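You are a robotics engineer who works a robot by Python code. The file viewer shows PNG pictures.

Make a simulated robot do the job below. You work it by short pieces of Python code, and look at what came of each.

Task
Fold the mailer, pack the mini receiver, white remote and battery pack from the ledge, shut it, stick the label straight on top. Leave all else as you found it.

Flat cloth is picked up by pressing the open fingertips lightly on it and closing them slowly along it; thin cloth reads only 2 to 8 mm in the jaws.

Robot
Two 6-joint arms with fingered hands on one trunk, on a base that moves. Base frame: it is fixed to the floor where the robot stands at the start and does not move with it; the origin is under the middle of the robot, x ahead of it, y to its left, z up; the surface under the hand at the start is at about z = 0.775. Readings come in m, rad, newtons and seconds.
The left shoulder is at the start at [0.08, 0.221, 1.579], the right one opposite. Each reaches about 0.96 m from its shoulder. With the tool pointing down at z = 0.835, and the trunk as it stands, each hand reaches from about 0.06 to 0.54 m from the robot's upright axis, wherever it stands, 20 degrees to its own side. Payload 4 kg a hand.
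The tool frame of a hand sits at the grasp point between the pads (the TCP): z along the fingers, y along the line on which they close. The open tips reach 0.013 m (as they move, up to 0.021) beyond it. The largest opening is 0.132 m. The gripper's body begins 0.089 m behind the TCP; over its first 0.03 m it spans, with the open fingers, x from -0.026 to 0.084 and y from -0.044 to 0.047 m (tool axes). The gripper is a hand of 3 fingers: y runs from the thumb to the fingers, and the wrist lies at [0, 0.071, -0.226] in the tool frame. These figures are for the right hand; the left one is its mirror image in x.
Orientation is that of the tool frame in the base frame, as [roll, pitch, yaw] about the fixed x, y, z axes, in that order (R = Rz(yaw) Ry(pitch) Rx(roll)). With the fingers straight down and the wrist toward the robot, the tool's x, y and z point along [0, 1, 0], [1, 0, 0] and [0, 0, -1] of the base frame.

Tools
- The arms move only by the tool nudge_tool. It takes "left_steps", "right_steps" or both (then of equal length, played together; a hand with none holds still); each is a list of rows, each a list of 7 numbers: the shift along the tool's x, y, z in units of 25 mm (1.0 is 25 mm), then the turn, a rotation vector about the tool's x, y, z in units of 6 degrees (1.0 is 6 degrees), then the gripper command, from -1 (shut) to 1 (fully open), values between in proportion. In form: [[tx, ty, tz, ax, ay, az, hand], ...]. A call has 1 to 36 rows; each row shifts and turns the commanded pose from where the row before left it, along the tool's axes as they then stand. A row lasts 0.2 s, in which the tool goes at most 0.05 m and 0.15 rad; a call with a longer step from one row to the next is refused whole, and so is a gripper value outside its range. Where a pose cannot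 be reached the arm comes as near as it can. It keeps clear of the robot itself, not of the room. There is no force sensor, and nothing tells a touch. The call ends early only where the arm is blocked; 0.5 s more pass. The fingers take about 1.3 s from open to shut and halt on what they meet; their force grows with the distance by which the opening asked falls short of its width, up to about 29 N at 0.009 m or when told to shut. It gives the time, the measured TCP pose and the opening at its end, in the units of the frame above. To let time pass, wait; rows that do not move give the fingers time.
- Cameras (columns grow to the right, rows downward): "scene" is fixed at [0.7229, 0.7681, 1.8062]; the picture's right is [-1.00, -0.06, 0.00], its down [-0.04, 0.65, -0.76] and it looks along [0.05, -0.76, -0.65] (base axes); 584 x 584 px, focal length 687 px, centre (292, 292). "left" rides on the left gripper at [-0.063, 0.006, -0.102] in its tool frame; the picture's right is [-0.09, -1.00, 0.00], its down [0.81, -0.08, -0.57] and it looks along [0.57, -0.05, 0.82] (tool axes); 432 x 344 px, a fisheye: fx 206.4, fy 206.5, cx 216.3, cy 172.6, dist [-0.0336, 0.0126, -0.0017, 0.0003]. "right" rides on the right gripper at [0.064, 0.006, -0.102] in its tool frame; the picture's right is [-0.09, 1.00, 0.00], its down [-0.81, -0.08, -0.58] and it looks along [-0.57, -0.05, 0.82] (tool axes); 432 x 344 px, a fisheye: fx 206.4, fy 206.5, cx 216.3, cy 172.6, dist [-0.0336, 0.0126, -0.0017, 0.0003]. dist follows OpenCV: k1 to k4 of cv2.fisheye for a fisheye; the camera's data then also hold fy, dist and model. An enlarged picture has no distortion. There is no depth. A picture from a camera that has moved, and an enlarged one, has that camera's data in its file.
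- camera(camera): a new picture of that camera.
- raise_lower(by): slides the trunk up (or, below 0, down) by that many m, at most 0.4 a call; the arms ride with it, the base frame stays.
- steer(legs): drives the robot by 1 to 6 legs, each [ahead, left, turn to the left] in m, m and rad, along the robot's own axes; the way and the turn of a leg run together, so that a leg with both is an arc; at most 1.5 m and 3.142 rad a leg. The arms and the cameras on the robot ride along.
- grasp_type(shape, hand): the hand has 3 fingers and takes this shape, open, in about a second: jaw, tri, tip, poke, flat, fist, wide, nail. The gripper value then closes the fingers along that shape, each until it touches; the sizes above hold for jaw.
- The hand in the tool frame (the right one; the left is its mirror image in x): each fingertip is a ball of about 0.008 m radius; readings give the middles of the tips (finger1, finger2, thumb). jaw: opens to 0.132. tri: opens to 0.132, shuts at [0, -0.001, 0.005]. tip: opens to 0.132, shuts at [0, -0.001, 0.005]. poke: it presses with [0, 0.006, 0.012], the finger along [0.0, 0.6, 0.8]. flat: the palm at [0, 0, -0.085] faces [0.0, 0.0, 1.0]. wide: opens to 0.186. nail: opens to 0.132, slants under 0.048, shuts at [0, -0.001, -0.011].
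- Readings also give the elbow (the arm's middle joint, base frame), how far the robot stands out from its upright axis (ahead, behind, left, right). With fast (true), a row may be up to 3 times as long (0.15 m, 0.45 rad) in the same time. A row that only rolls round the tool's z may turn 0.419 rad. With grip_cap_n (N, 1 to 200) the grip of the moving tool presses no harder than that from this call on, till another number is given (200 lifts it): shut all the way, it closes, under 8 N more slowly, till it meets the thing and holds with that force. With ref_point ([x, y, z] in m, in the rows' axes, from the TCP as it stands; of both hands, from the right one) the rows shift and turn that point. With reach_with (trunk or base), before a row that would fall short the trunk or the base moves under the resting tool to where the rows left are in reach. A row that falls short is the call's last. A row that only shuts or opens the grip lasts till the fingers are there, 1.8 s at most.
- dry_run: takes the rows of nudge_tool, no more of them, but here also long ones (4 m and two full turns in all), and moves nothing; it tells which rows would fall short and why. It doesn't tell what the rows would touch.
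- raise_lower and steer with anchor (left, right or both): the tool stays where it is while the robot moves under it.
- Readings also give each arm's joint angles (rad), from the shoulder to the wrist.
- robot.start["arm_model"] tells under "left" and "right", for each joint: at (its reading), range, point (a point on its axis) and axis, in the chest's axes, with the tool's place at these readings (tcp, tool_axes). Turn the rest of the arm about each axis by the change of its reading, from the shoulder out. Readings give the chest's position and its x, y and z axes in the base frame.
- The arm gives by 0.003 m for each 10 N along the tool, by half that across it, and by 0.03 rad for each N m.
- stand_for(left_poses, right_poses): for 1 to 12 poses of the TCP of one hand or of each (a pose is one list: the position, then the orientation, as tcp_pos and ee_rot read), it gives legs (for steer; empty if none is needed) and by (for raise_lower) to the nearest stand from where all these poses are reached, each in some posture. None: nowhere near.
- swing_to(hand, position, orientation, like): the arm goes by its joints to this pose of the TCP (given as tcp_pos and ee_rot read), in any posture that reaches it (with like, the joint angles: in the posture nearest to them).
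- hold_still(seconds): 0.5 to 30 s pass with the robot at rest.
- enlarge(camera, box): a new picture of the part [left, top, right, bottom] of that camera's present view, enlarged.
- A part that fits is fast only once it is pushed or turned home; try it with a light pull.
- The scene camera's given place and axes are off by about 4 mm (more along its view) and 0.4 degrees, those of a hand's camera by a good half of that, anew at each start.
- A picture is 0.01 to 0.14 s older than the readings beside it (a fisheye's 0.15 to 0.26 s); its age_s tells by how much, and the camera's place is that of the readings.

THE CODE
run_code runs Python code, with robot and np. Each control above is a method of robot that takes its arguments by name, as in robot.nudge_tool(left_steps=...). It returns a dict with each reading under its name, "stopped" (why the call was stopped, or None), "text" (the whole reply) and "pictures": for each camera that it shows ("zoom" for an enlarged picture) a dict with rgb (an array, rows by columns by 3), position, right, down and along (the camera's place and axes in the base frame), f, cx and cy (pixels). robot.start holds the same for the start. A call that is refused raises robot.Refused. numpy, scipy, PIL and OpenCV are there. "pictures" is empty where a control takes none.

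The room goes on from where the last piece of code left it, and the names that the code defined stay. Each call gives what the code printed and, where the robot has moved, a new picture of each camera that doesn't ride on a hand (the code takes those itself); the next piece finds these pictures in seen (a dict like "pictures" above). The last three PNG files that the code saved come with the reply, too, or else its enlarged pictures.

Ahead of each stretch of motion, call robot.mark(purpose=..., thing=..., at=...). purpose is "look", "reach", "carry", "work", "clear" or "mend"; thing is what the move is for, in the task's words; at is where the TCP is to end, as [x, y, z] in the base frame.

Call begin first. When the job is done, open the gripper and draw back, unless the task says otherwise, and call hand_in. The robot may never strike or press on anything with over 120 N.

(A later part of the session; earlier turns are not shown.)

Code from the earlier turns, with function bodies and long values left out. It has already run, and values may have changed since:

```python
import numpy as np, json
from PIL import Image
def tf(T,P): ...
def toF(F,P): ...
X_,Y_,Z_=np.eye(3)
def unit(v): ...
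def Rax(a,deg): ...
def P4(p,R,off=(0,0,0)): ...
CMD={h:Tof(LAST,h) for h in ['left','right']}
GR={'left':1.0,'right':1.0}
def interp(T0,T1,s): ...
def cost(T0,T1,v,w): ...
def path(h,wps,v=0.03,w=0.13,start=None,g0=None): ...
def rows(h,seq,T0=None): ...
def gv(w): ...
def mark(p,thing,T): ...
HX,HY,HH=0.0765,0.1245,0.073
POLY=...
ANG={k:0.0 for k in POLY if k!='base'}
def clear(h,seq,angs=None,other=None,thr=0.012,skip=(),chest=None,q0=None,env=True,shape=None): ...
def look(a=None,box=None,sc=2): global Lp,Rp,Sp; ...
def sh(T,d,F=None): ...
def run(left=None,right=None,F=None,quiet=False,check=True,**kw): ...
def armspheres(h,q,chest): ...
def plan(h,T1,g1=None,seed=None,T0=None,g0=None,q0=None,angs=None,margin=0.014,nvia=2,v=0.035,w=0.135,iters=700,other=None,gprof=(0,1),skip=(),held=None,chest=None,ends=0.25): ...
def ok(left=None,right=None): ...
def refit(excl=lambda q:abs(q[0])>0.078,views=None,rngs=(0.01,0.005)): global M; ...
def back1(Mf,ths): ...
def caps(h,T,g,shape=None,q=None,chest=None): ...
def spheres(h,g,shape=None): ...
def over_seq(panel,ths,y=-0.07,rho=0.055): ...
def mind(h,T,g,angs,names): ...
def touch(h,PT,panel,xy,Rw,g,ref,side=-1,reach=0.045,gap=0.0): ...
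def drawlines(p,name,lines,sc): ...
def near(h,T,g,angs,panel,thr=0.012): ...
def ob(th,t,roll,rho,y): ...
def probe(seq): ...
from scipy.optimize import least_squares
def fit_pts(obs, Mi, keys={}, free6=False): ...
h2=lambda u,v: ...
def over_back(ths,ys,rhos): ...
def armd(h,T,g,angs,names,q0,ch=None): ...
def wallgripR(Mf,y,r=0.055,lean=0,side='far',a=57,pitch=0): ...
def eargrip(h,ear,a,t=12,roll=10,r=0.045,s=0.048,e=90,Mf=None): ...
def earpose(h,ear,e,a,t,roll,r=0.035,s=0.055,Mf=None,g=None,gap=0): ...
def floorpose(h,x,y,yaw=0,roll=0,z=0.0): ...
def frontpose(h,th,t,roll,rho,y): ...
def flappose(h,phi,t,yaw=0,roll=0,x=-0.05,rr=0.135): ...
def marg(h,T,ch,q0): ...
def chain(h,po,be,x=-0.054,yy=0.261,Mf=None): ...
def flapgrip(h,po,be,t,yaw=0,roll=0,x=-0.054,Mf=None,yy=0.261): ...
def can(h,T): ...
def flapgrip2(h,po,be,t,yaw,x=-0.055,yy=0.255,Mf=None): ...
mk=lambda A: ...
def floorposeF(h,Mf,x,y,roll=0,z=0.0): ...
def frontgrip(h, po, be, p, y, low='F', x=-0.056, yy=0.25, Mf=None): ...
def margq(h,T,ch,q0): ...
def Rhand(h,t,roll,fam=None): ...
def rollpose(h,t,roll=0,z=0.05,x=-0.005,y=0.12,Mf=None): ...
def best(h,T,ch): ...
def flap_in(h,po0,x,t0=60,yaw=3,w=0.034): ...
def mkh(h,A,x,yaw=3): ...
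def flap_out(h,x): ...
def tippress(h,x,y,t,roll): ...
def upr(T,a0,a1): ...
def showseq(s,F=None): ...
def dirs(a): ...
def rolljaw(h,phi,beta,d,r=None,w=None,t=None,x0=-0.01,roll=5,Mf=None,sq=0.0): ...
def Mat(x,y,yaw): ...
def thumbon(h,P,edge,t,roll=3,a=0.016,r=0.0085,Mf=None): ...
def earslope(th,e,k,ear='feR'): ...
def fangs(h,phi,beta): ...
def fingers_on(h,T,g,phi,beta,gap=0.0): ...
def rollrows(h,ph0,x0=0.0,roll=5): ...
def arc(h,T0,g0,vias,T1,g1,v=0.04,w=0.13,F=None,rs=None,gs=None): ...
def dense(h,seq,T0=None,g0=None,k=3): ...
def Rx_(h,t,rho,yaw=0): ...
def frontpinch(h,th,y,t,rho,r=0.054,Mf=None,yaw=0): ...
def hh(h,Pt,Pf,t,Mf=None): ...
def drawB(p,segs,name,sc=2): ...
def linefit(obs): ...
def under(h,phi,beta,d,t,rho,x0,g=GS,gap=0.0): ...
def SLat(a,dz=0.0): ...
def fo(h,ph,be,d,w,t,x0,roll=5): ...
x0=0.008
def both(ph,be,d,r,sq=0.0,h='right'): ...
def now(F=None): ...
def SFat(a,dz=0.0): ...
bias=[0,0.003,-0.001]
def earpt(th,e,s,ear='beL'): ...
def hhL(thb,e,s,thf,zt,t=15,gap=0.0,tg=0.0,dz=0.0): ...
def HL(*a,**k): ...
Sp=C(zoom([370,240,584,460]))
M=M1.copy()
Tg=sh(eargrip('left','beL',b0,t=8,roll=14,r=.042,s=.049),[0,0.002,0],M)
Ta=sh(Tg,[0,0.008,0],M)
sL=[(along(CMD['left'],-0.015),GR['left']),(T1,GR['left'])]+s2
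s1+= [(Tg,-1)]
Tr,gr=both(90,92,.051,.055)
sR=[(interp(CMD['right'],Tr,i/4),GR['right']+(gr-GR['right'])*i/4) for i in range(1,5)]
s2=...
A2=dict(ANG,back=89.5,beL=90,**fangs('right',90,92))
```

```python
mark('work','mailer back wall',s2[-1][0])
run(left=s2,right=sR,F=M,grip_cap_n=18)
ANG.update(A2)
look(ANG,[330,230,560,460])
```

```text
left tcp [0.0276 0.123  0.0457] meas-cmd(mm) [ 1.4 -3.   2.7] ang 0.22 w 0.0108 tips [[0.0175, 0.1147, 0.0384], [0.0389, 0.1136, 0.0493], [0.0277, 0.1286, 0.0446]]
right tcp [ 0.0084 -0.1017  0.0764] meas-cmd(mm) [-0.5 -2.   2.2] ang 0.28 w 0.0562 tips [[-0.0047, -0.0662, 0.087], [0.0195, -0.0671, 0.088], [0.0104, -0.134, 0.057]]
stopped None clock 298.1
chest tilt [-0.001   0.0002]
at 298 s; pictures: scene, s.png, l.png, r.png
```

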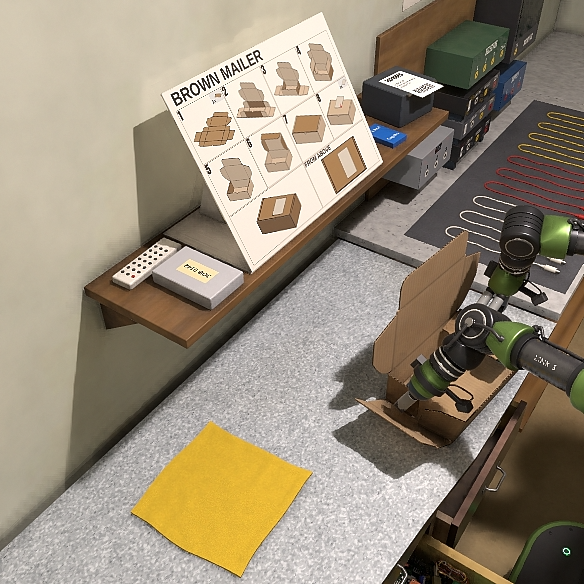

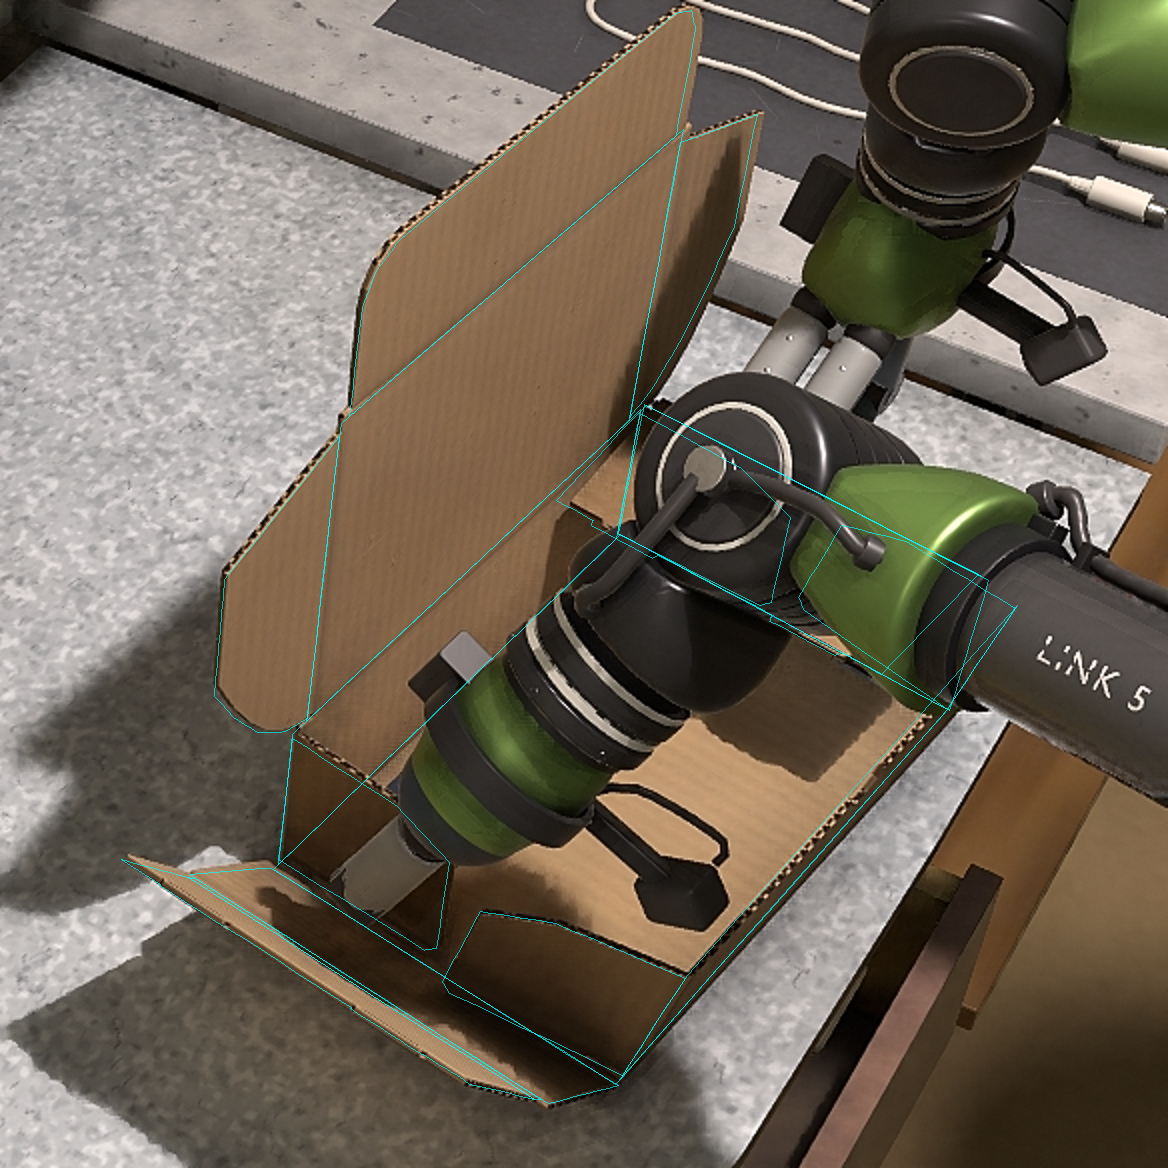

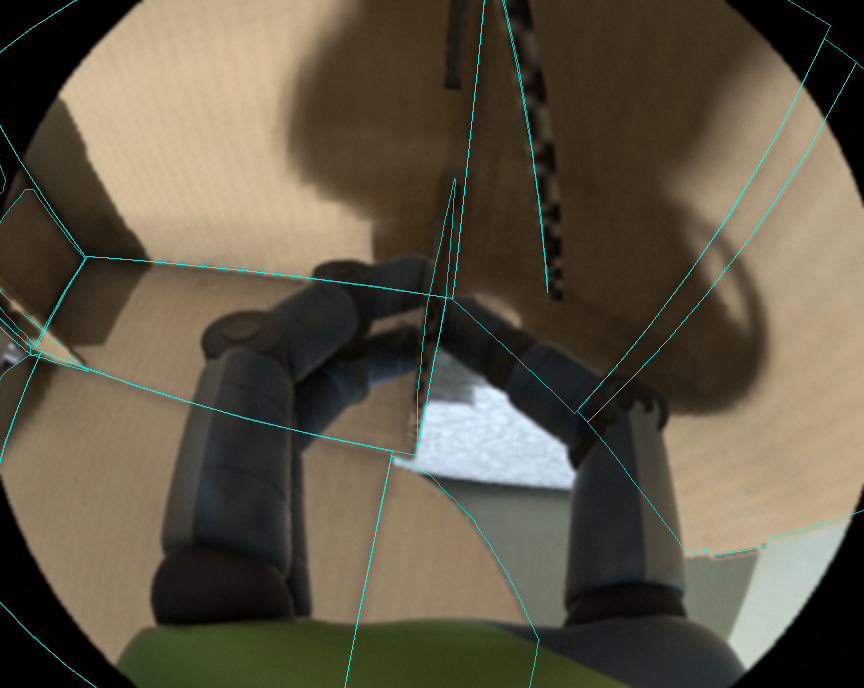

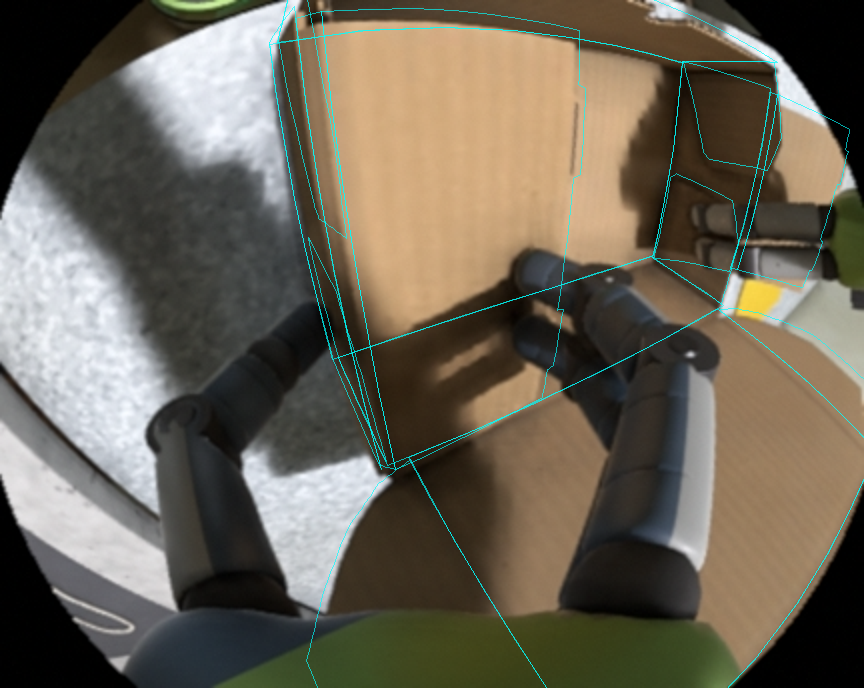

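```python
print(POLY['feR'])
seq=[both(90,102,.049,.053),both(90,113,.05,.051),both(90,124,.049,.048)]
A=[dict(ANG,**fangs('right',90,b)) for b in (102,113,124)]
clear('right',seq,A,other=(CMD['left'],GR['left']))
if ok(None,seq):
    mark('work','mailer right inner wall',seq[-1][0])
    run(right=seq,F=M,grip_cap_n=18)
    ANG.update(A[-1])
    look(ANG,[330,230,560,460])
```

```text
[(-0.0795, -0.1215), (-0.0795, -0.189), (-0.084, -0.1935), (-0.132, -0.1935), (-0.1445, -0.169), (-0.1475, -0.1215)]
right 3 rows; max err 0.0000 margins [1.46 1.17 1.1  2.35 0.36 1.89] maxstep 0.10 q_end [-0.41  0.09  0.    1.34 -0.51 -1.65 -1.  ]
  ttip-outR -1@0; nail-inR -0@1; ftip-inR 0@0; ttip-beR 0@2; nail-outR 7@0; nail-beR 9@0; t2-outR 10@2; ttip-spR 12@0; t2-spR 12@2
['every row is in reach']
left tcp [0.027  0.1234 0.0461] meas-cmd(mm) [ 0.8 -2.6  3.1] ang 0.24 w 0.0104 tips [[0.0169, 0.1151, 0.0387], [0.0383, 0.114, 0.0498], [0.0271, 0.1291, 0.045]]
right tcp [ 0.0077 -0.1022  0.0636] meas-cmd(mm) [-0.2 -1.8  7. ] ang 0.36 w 0.0454 tips [[-0.0044, -0.0711, 0.0639], [0.0195, -0.0745, 0.0647], [0.0088, -0.1327, 0.0548]]
stopped None clock 299.2
chest tilt [-0.0003 -0.0003]
at 299 s; pictures: scene, s.png, l.png, r.png
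```

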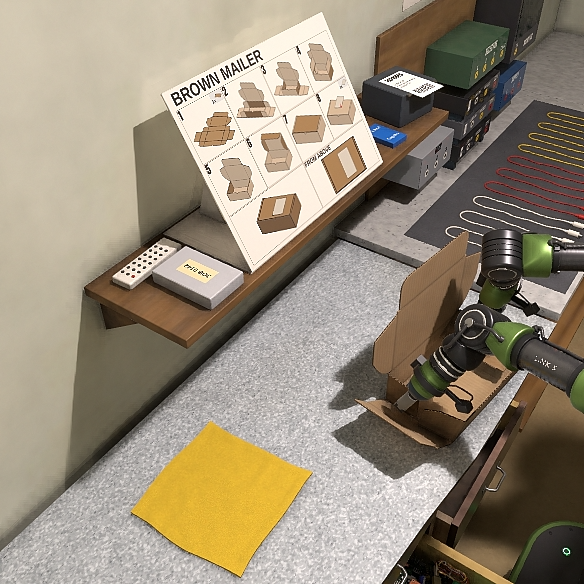

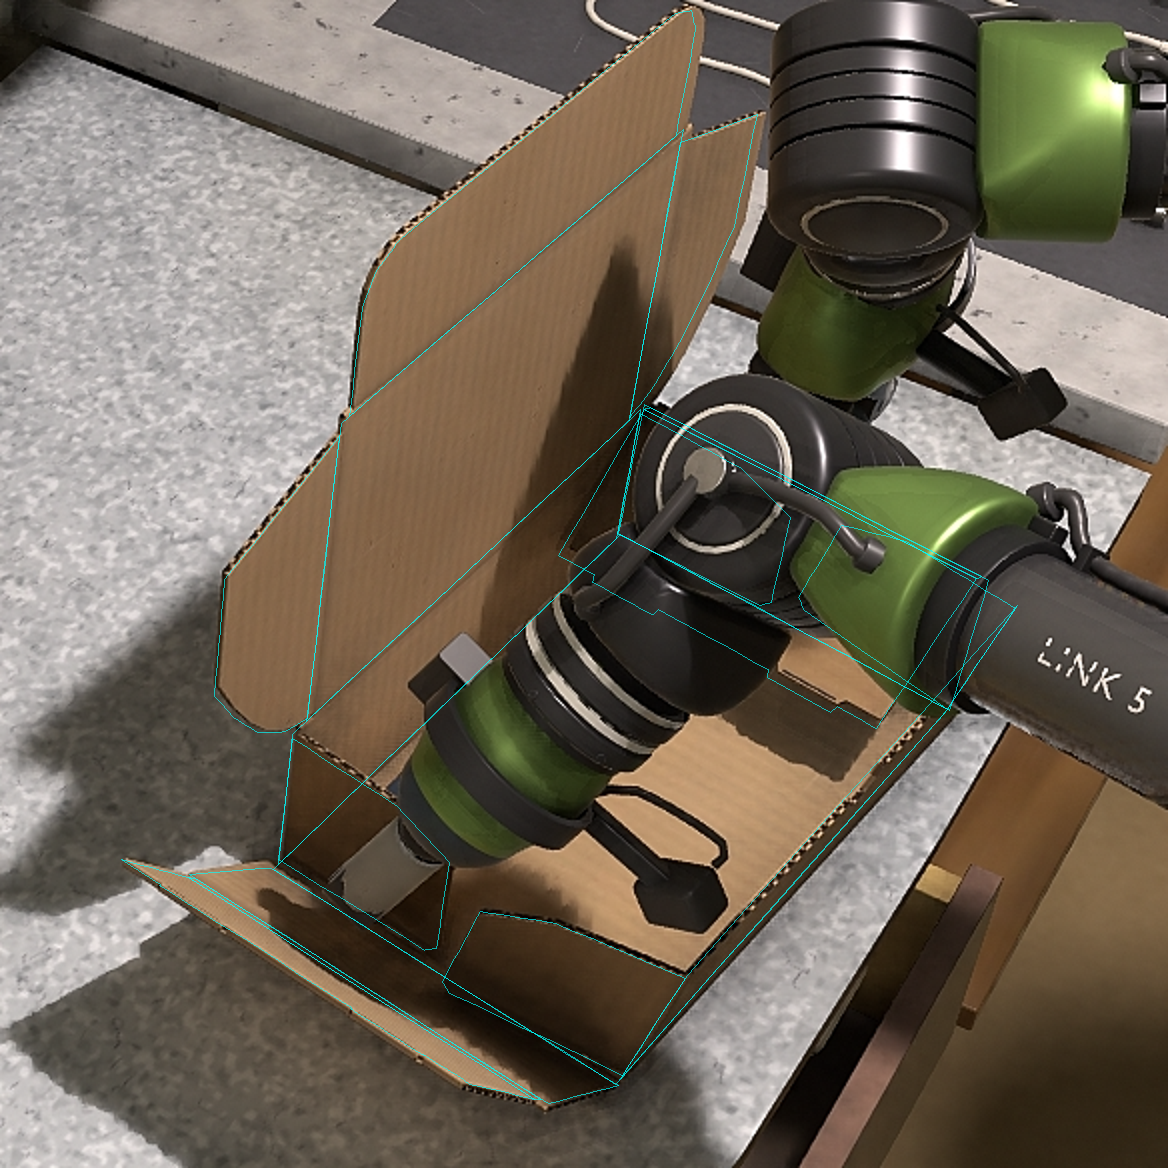

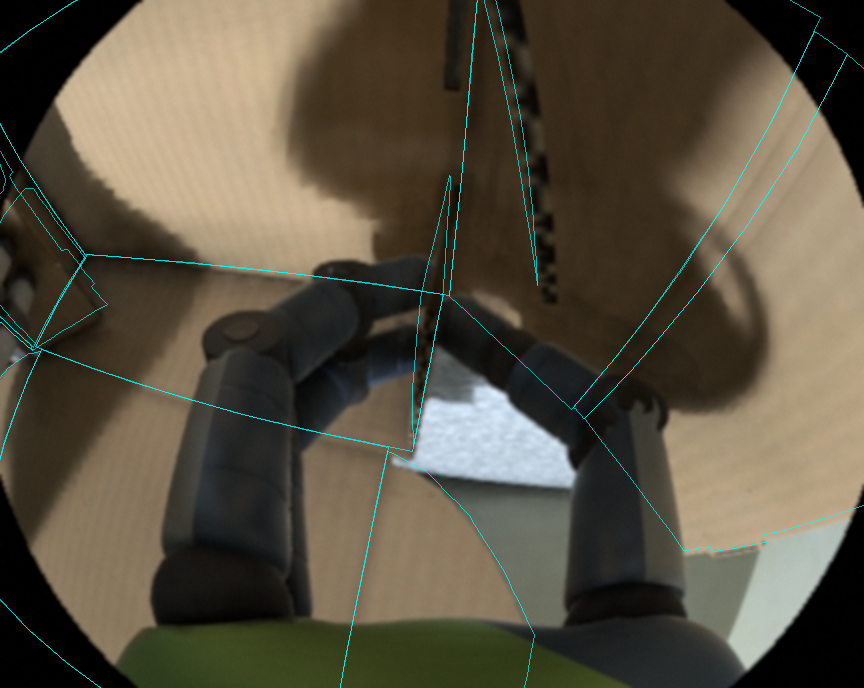

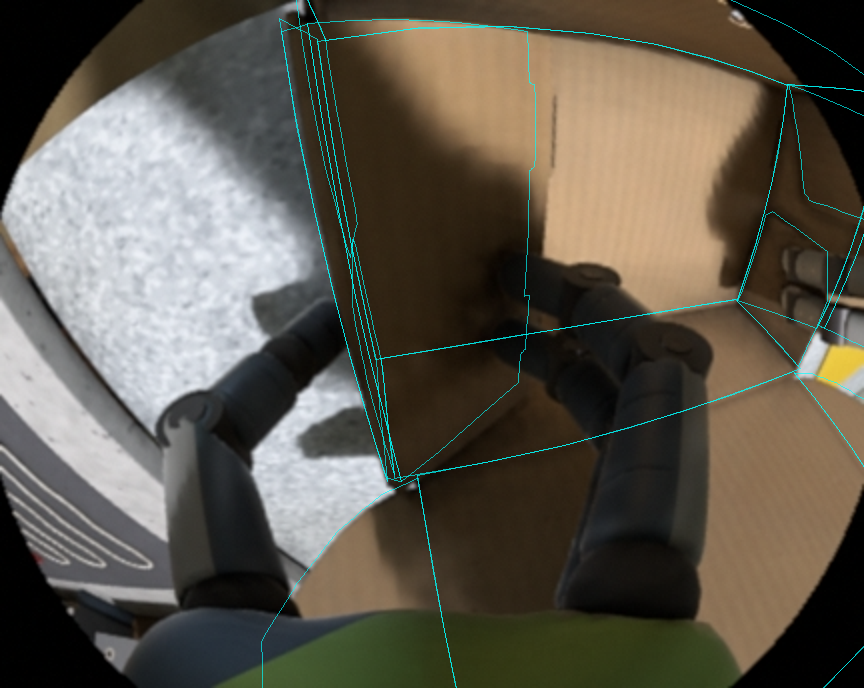

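```python
z1=robot.enlarge(camera='right',box=[110,0,260,150])['pictures']['zoom'];Image.fromarray(z1['rgb']).resize((900,900),Image.BICUBIC).save('a.png')
z2=robot.enlarge(camera='right',box=[140,150,290,300])['pictures']['zoom'];im=np.clip(255*(z2['rgb']/255.)**0.55,0,255).astype(np.uint8);Image.fromarray(im).resize((900,900),Image.BICUBIC).save('b.png')
z3=robot.enlarge(camera='left',box=[0,60,120,200])['pictures']['zoom'];im=np.clip(255*(z3['rgb']/255.)**0.55,0,255).astype(np.uint8);Image.fromarray(im).resize((900,900),Image.BICUBIC).save('c.png')
```

```text
at 299 s; pictures: a.png, b.png, c.png
```

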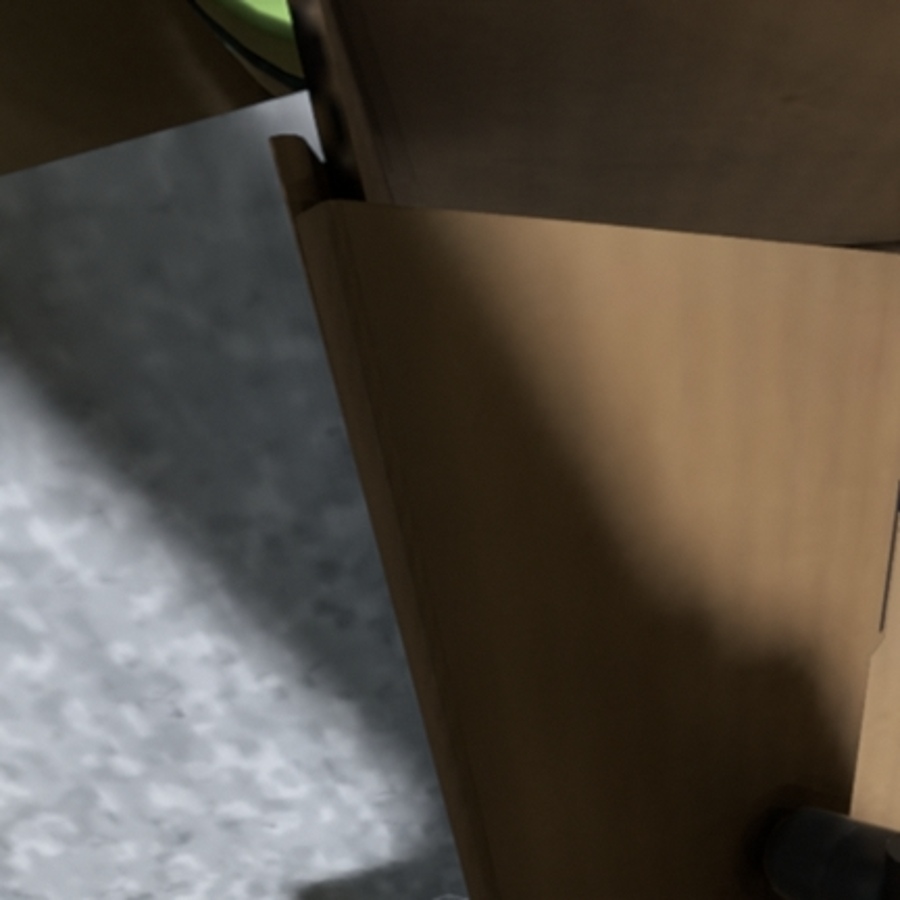

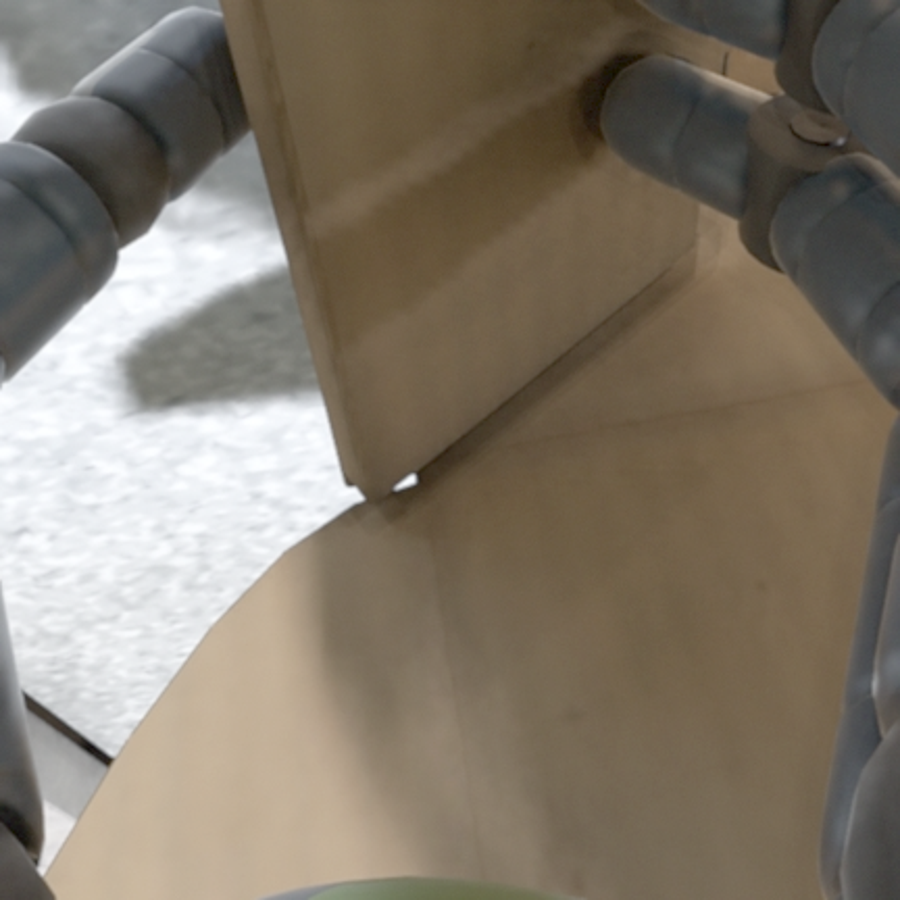

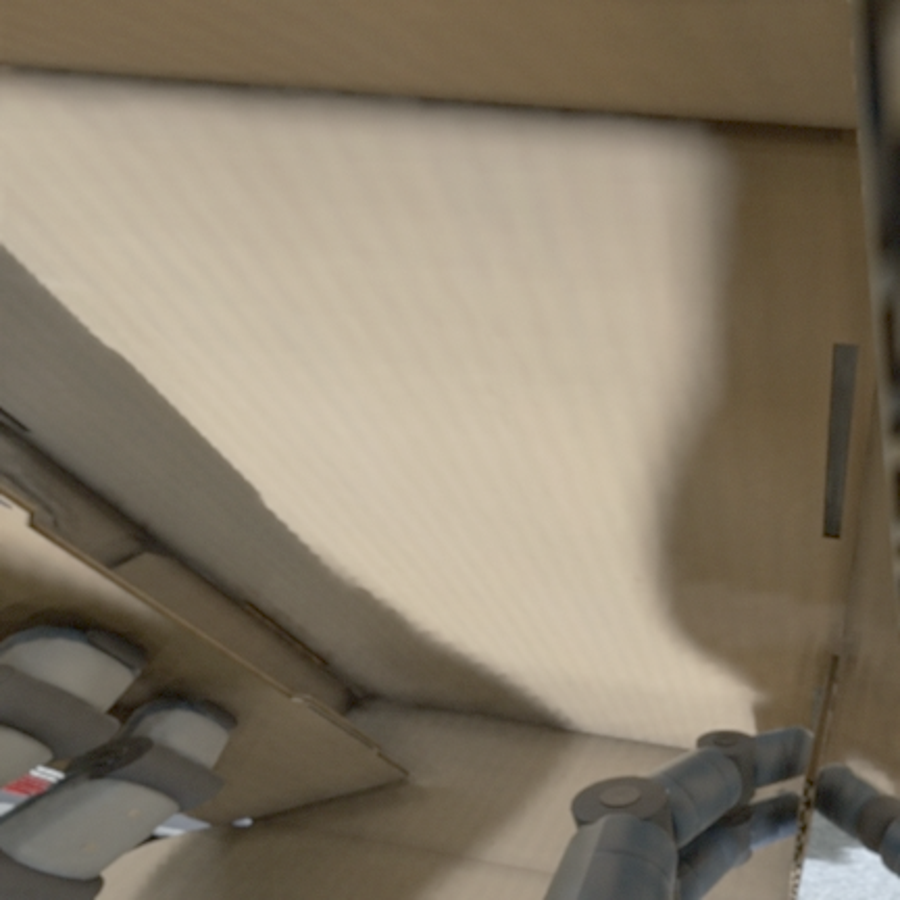

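```python
def diag(Pt,Pc,lam,h='right',Mf=None):
    """thumb centre Pt, back finger centre Pc (box frame); lam: lean of the hand's top away from its camera side (deg)"""
    Mf=M if Mf is None else Mf;Pt=np.array(Pt,float);Pc=np.array(Pc,float);xo=-0.012 if h=='right' else 0.012;D=Pc-Pt
    w=np.sqrt(D@D-0.012**2)-0.0175;v=np.array([xo,w+0.0175,0.0007])
    def Rm(x):
        y=np.array([np.cos(x[1])*np.sin(x[0]),np.cos(x[1])*np.cos(x[0]),np.sin(x[1])]);z=unit(-Z_+y*y[2]);R=np.c_[np.cross(y,z),y,z]
        return R@Rax(Y_,lam if h=='right' else -lam)
    x=least_squares(lambda x:Rm(x)@v-D,[np.arctan2(D[0],D[1]),0]).x
    return Mf@P4(Pt,Rm(x),[0,-w/2-0.0095,0.0043]),gv(w)
def onflap(x,be,d,ph=90,h='right',a1=None):
    e1,n1=dirs(ph);S2=np.array([HY,0.])+0.0735*e1+0.0065*dirs(ph+(be/2 if a1 is None else a1))[0];e2,n2=dirs(ph+be);F=S2+d*e2+0.0095*n2
    return np.array([x,F[0]*(1 if h=='left' else -1),F[1]])
Rm_=M[:3,:3].T@CMD['right'][:3,:3];print(Rm_.round(2))
for lam in (-5,5,15):
    T,g=diag([0.008,-0.134,0.048],onflap(0.02,124,.049),lam);print(lam,(M[:3,:3].T@T[:3,:3]).round(2).tolist())
print(toF(M,tf(CMD['left'],[0,0.071,-0.226])),toF(M,tf(CMD['right'],[0,0.071,-0.226])))
WP=[([-0.005,-0.134,0.056],onflap(0.012,110,.044),-5,110,79),
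    ([-0.035,-0.134,0.057],onflap(-0.008,110,.042),-4,110,79),
    ([-0.066,-0.134,0.057],onflap(-0.030,110,.042),-2,110,79),
    ([-0.086,-0.135,0.057],onflap(-0.036,110,.042),0,110,79),
    ([-0.101,-0.128,0.057],onflap(-0.036,110,.042),2,110,79),
    ([-0.102,-0.116,0.056],onflap(-0.036,110,.042),4,110,79),
    ([-0.094,-0.115,0.055],onflap(-0.036,110,.042),4,110,84),
    ([-0.0855,-0.115,0.054],onflap(-0.036,110,.042),4,110,90),
    ([-0.0855,-0.115,0.052],onflap(-0.036,122,.042),4,122,90),
    ([-0.0855,-0.115,0.048],onflap(-0.036,134,.042),4,134,90),
    ([-0.0855,-0.115,0.044],onflap(-0.036,146,.042),4,146,90)]
seq=[];A=[]
for Pt,Pc,lam,be,fr in WP:
    T,g=diag(Pt,Pc,lam);seq.append((sh(T,bias,M),g));A.append(dict(ANG,front=fr,**fangs('right',90,be)))
    print(toF(M,T[:3,3]).round(3),round(g,2),toF(M,tf(T,[0,0.071,-0.226])).round(3),{k:round(v*1000) for k,v in mind('right',T,g,A[-1],['front','outR','spR','inR','lid','dustR','feR']).items()})
clear('right',seq,A,other=(CMD['left'],GR['left']),thr=0.02)
print(np.linalg.norm(np.array(rows('right',seq))[:,3:6],axis=1).round(2))
```

```text
[[-1.   -0.01  0.09]
 [-0.    0.99  0.15]
 [-0.09  0.15 -0.99]]
-5 [[-1.0, -0.0, 0.09], [0.01, 0.99, 0.14], [-0.09, 0.14, -0.99]]
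5 [[-1.0, 0.0, -0.09], [-0.01, 0.98, 0.17], [0.09, 0.17, -0.98]]
15 [[-0.97, 0.01, -0.26], [-0.04, 0.98, 0.2], [0.25, 0.21, -0.95]]
[-0.0733  0.0872  0.2545] [-0.0124 -0.0632  0.2896]
[-0.003 -0.104  0.068] -0.32 [-0.021 -0.087  0.303] {'front': 69, 'outR': 2, 'spR': 11, 'inR': 0, 'lid': 48, 'dustR': 42, 'feR': 9, 'table': 46}
[-0.028 -0.104  0.069] -0.29 [-0.039 -0.083  0.304] {'front': 45, 'outR': 2, 'spR': 10, 'inR': 1, 'lid': 75, 'dustR': 70, 'feR': 6, 'table': 47}
[-0.054 -0.103  0.069] -0.23 [-0.054 -0.082  0.305] {'front': 17, 'outR': 1, 'spR': 9, 'inR': 1, 'lid': 94, 'dustR': 97, 'feR': 5, 'table': 48}
[-0.066 -0.103  0.069] -0.09 [-0.053 -0.082  0.305] {'front': 6, 'outR': 6, 'spR': 14, 'inR': 2, 'lid': 94, 'dustR': 100, 'feR': 6, 'table': 48}
[-0.073 -0.098  0.069] -0.0 [-0.049 -0.084  0.305] {'front': 7, 'outR': 16, 'spR': 23, 'inR': 2, 'lid': 90, 'dustR': 96, 'feR': 7, 'table': 51}
[-0.073 -0.092  0.069] -0.09 [-0.048 -0.092  0.305] {'front': 6, 'outR': 18, 'spR': 25, 'inR': 2, 'lid': 89, 'dustR': 94, 'feR': 7, 'table': 51}
[-0.069 -0.092  0.068] -0.2 [-0.051 -0.096  0.305] {'front': 4, 'outR': 11, 'spR': 18, 'inR': 0, 'lid': 92, 'dustR': 96, 'feR': 5, 'table': 45}
[-0.066 -0.093  0.068] -0.29 [-0.054 -0.103  0.304] {'front': 1, 'outR': 4, 'spR': 11, 'inR': 1, 'lid': 94, 'dustR': 97, 'feR': 3, 'table': 44}
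[-0.065 -0.093  0.062] -0.33 [-0.036 -0.084  0.297] {'front': 1, 'outR': 4, 'spR': 10, 'inR': 1, 'lid': 75, 'dustR': 81, 'feR': 3, 'table': 42}
[-0.065 -0.094  0.056] -0.38 [-0.023 -0.075  0.288] {'front': 1, 'outR': 4, 'spR': 11, 'inR': 0, 'lid': 60, 'dustR': 69, 'feR': 3, 'table': 39}
[-0.064 -0.096  0.05 ] -0.42 [-0.011 -0.07   0.279] {'front': 1, 'outR': 4, 'spR': 13, 'inR': 1, 'lid': 44, 'dustR': 56, 'feR': 3, 'table': 35}
right 11 rows; max err 0.0056 margins [1.44 1.08 1.01 2.44 0.   2.05] maxstep 0.19 q_end [-0.4   0.09  0.    1.29 -0.08 -2.01 -0.25]
  ttip-outR -1@0; nail-inR -0@0; ftip-inR 1@0; ttip-front 1@7; ttip-feR 2@2; ttip-beR 5@0; nail-front 6@7; nail-outR 6@2; t2-outR 7@9; ttip-spR 7@2; t2-front 8@9; t2-feR 8@9; nail-feR 8@7; t2-spR 9@2; ttip-inR 10@10; nail-beR 10@0; t2-inR 12@8; ftip-front 14@7; f2-inR 16@10
[1.27 1.55 1.24 1.59 1.92 1.17 0.7  0.99 1.06 0.8  0.86]
at 299 s; pictures: none, as the robot has not moved
```

```python
WP=[([-0.005,-0.134,0.056],onflap(0.012,110,.045),-5,110,79),
    ([-0.032,-0.134,0.057],onflap(-0.006,110,.044),-5,110,79),
    ([-0.058,-0.134,0.057],onflap(-0.024,110,.044),-4,110,79),
    ([-0.077,-0.135,0.057],onflap(-0.034,110,.044),-3,110,79),
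    ([-0.091,-0.135,0.057],onflap(-0.036,110,.044),-2,110,79),
    ([-0.101,-0.128,0.057],onflap(-0.036,110,.044),-2,110,79),
    ([-0.102,-0.116,0.056],onflap(-0.036,110,.044),-2,110,79),
    ([-0.094,-0.115,0.055],onflap(-0.036,110,.044),-2,110,84),
    ([-0.0855,-0.115,0.054],onflap(-0.036,110,.044),-2,110,90),
    ([-0.0855,-0.115,0.050],onflap(-0.036,122,.045),-5,122,90),
    ([-0.0855,-0.115,0.044],onflap(-0.036,134,.046),-7,134,90),
    ([-0.0855,-0.115,0.038],onflap(-0.036,146,.046),-9,146,90)]
seq=[];A=[]
for Pt,Pc,lam,be,fr in WP:
    T,g=diag(Pt,Pc,lam);seq.append((sh(T,bias,M),g));A.append(dict(ANG,front=fr,**fangs('right',90,be)))
    print(toF(M,T[:3,3]).round(3),round(g,2),toF(M,tf(T,[0,0.071,-0.226])).round(3),{k:round(v*1000) for k,v in mind('right',T,g,A[-1],['front','outR','spR','inR','lid','dustR','feR']).items()})
clear('right',seq,A,other=(CMD['left'],GR['left']),thr=0.03,skip=('outR','spR','inR','feR','beR','front'))
print(np.linalg.norm(np.array(rows('right',seq))[:,3:6],axis=1).round(2))
print(ok(None,seq))
```

```text
[-0.003 -0.104  0.068] -0.31 [-0.021 -0.084  0.303] {'front': 69, 'outR': 2, 'spR': 11, 'inR': 1, 'lid': 47, 'dustR': 42, 'feR': 9, 'table': 46}
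[-0.025 -0.103  0.068] -0.28 [-0.04  -0.077  0.303] {'front': 48, 'outR': 2, 'spR': 10, 'inR': 0, 'lid': 72, 'dustR': 69, 'feR': 6, 'table': 47}
[-0.047 -0.102  0.068] -0.22 [-0.054 -0.075  0.304] {'front': 24, 'outR': 2, 'spR': 9, 'inR': 1, 'lid': 90, 'dustR': 92, 'feR': 6, 'table': 47}
[-0.061 -0.102  0.068] -0.14 [-0.06  -0.073  0.304] {'front': 9, 'outR': 2, 'spR': 10, 'inR': 0, 'lid': 99, 'dustR': 106, 'feR': 6, 'table': 48}
[-0.069 -0.101  0.069] -0.02 [-0.058 -0.072  0.303] {'front': 6, 'outR': 9, 'spR': 17, 'inR': 2, 'lid': 97, 'dustR': 105, 'feR': 6, 'table': 48}
[-0.073 -0.097  0.069] 0.01 [-0.058 -0.069  0.303] {'front': 7, 'outR': 16, 'spR': 23, 'inR': 2, 'lid': 96, 'dustR': 105, 'feR': 7, 'table': 52}
[-0.073 -0.091  0.068] -0.08 [-0.059 -0.068  0.303] {'front': 6, 'outR': 18, 'spR': 25, 'inR': 2, 'lid': 98, 'dustR': 107, 'feR': 7, 'table': 51}
[-0.07  -0.091  0.068] -0.18 [-0.063 -0.073  0.304] {'front': 4, 'outR': 11, 'spR': 19, 'inR': 1, 'lid': 98, 'dustR': 107, 'feR': 5, 'table': 46}
[-0.066 -0.091  0.067] -0.28 [-0.067 -0.08   0.304] {'front': 1, 'outR': 4, 'spR': 12, 'inR': 2, 'lid': 99, 'dustR': 108, 'feR': 3, 'table': 44}
[-0.066 -0.091  0.06 ] -0.31 [-0.059 -0.054  0.293] {'front': 1, 'outR': 4, 'spR': 12, 'inR': 0, 'lid': 93, 'dustR': 107, 'feR': 3, 'table': 40}
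[-0.065 -0.092  0.051] -0.35 [-0.053 -0.038  0.282] {'front': 1, 'outR': 4, 'spR': 14, 'inR': 1, 'lid': 83, 'dustR': 103, 'feR': 3, 'table': 34}
[-0.065 -0.095  0.044] -0.4 [-0.047 -0.029  0.271] {'front': 1, 'outR': 4, 'spR': 18, 'inR': 1, 'lid': 73, 'dustR': 98, 'feR': 3, 'table': 28}
right 12 rows; max err 0.0000 margins [1.34 1.09 1.02 2.43 0.01 2.05] maxstep 0.16 q_end [-0.53  0.08  0.    1.28 -0.2  -1.99 -0.06]
  wrist-other wrist -6@11; fore-other wrist 6@11; neck-other wrist 16@11; wrist-other neck 16@11; nail-table 24@11; nail-base 25@11; fore-other neck 28@11; ttip-table 28@11; ftip-table 29@11; ftip-base 30@11
[1.21 1.39 1.1  1.06 1.28 1.42 1.14 0.69 0.98 1.12 0.8  0.88]
['every row is in reach']
True
at 299 s; pictures: scene
```

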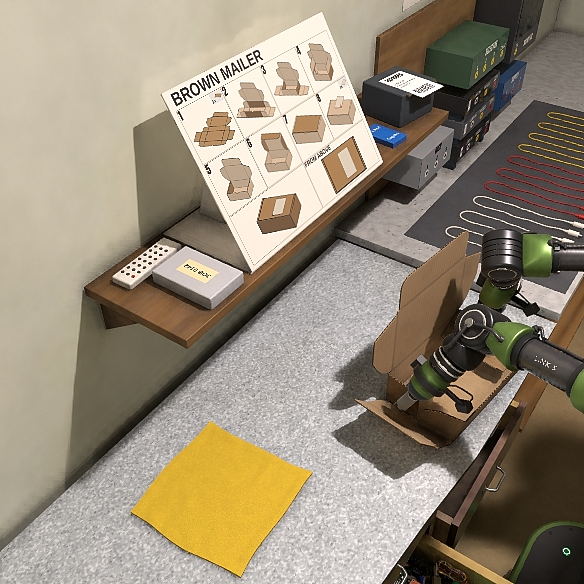

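```python
mark('work','mailer front wall',seq[8][0])
run(right=seq[:9],F=M,grip_cap_n=18)
ANG.update(A[8])
look(ANG,[330,230,560,460])
```

```text
left tcp [0.0275 0.1243 0.0466] meas-cmd(mm) [ 1.3 -1.7  3.6] ang 0.55 w 0.0081 tips [[0.018, 0.1143, 0.0397], [0.0396, 0.1181, 0.0497], [0.029, 0.1308, 0.0448]]
right tcp [-0.0686 -0.0929  0.0687] meas-cmd(mm) [-2.9 -4.7  2.7] ang 0.36 w 0.0413 tips [[-0.0628, -0.068, 0.0701], [-0.04, -0.0774, 0.0724], [-0.0857, -0.1132, 0.0585]]
stopped None clock 301.7
chest tilt [-0.0012  0.0002]
at 302 s; pictures: scene, s.png, l.png, r.png
```

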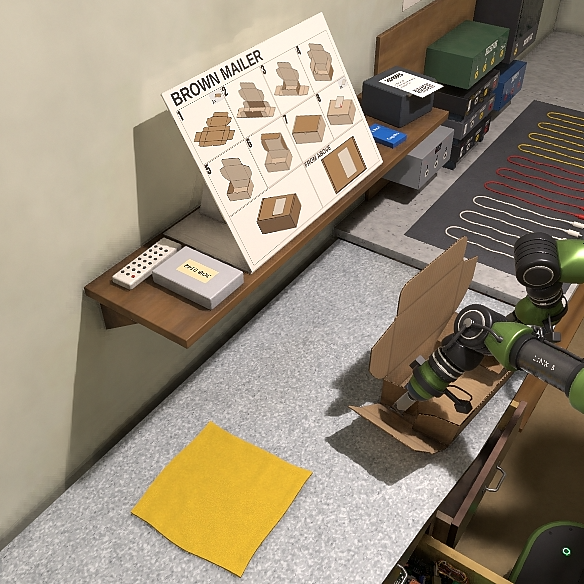

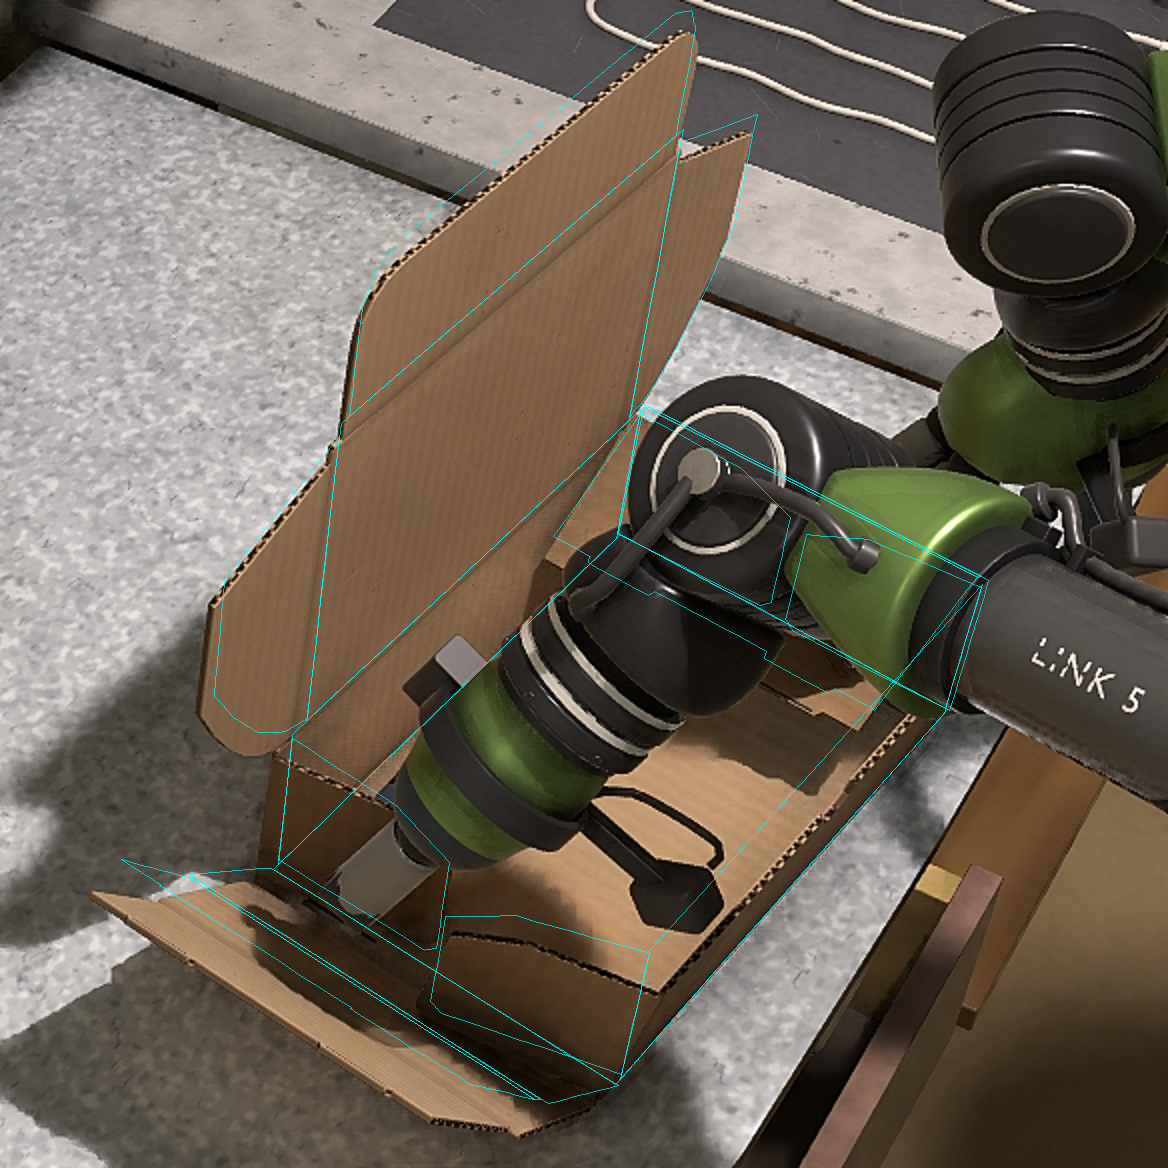

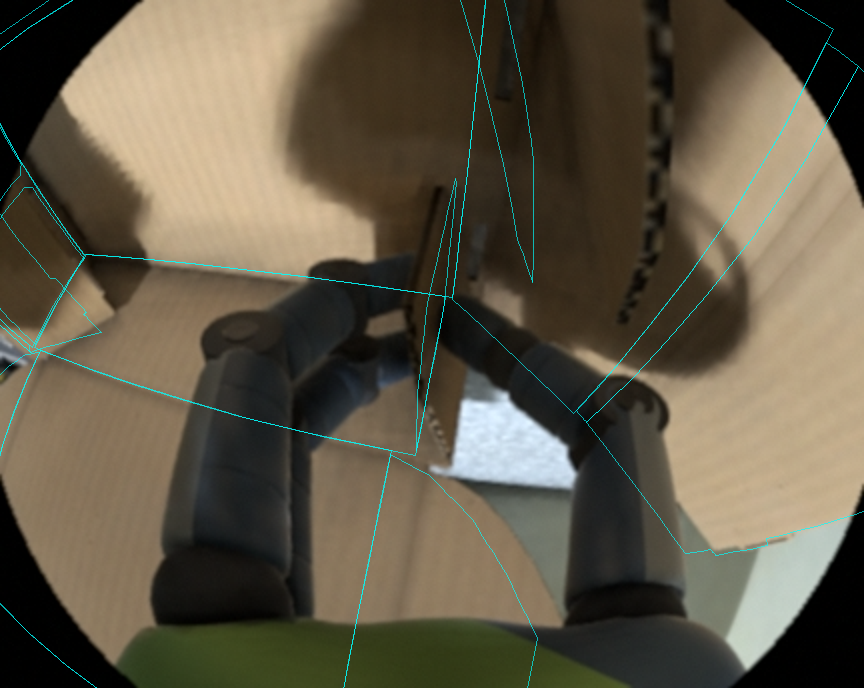

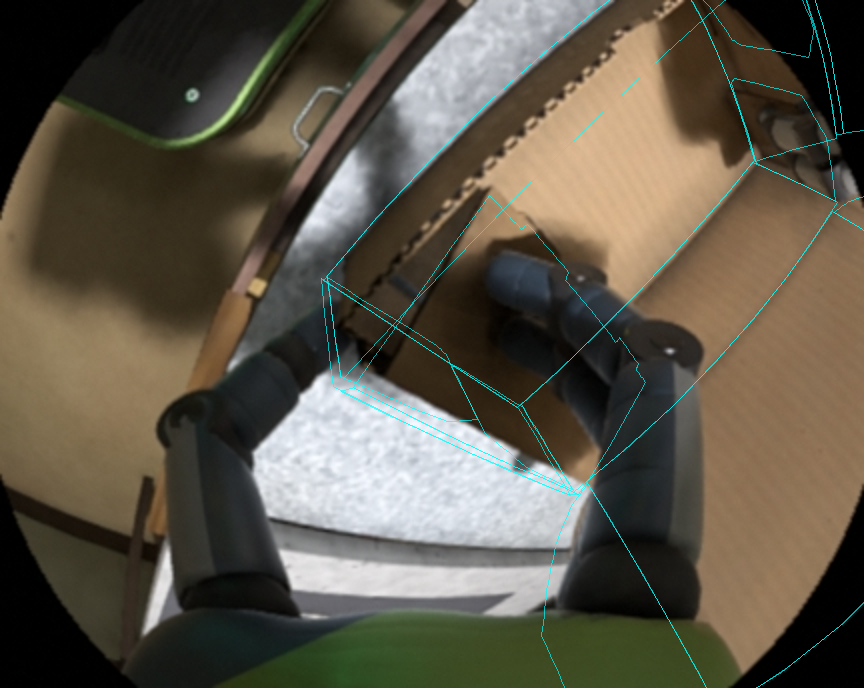

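```python
for k in ['dustL','dustR','lid','tuck','feL','beL','outL','inL','front','inR','outR','spR']: print(k,POLY[k])
im=np.clip(255*(Rp['rgb']/255.)**0.6,0,255).astype(np.uint8);Image.fromarray(im).resize((1296,1032),Image.BICUBIC).save('a.png')
Image.fromarray(Sp['rgb']).resize((1168,1168),Image.BICUBIC).save('b.png')
z1=robot.enlarge(camera='right',box=[130,90,270,230])['pictures']['zoom'];im=np.clip(255*(z1['rgb']/255.)**0.5,0,255).astype(np.uint8);Image.fromarray(im).resize((900,900),Image.BICUBIC).save('c.png')
```

```text
dustL [(0.151, 0.1125), (0.156, 0.128), (0.17, 0.146), (0.19, 0.162), (0.213, 0.1765), (0.27, 0.1765), (0.2925, 0.1125)]
dustR [(0.151, -0.1125), (0.156, -0.128), (0.17, -0.146), (0.19, -0.162), (0.213, -0.1765), (0.27, -0.1765), (0.2925, -0.1125)]
lid [(0.1495, -0.1125), (0.1495, 0.1125), (0.2985, 0.1125), (0.2985, -0.1125)]
tuck [(0.2985, -0.1075), (0.2985, 0.1075), (0.348, 0.1075), (0.36, 0.101), (0.3655, 0.088), (0.3655, -0.088), (0.36, -0.101), (0.348, -0.1075)]
feL [(-0.0795, 0.1215), (-0.0795, 0.189), (-0.084, 0.1935), (-0.132, 0.1935), (-0.1445, 0.169), (-0.1475, 0.1215)]
beL [(0.0795, 0.1215), (0.0795, 0.189), (0.084, 0.1935), (0.132, 0.1935), (0.1445, 0.169), (0.1475, 0.1215)]
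outL [(-0.0775, 0.1245), (0.0775, 0.1245), (0.0775, 0.198), (-0.0775, 0.198)]
inL [(-0.0745, 0.2045), (0.0745, 0.2045), (0.072, 0.275), (0.055, 0.275), (0.054, 0.278), (0.026, 0.278), (0.025, 0.275), (-0.025, 0.275), (-0.026, 0.278), (-0.054, 0.278), (-0.055, 0.275), (-0.072, 0.275)]
front [(-0.0765, -0.1215), (-0.0765, 0.1215), (-0.1495, 0.1215), (-0.1495, -0.1215)]
inR [(-0.0745, -0.2045), (0.0745, -0.2045), (0.072, -0.275), (0.055, -0.275), (0.054, -0.278), (0.026, -0.278), (0.025, -0.275), (-0.025, -0.275), (-0.026, -0.278), (-0.054, -0.278), (-0.055, -0.275), (-0.072, -0.275)]
outR [(-0.0775, -0.1245), (0.0775, -0.1245), (0.0775, -0.198), (-0.0775, -0.198)]
spR [(-0.0745, -0.198), (0.0745, -0.198), (0.0745, -0.2045), (-0.0745, -0.2045)]
at 302 s; pictures: a.png, b.png, c.png
```

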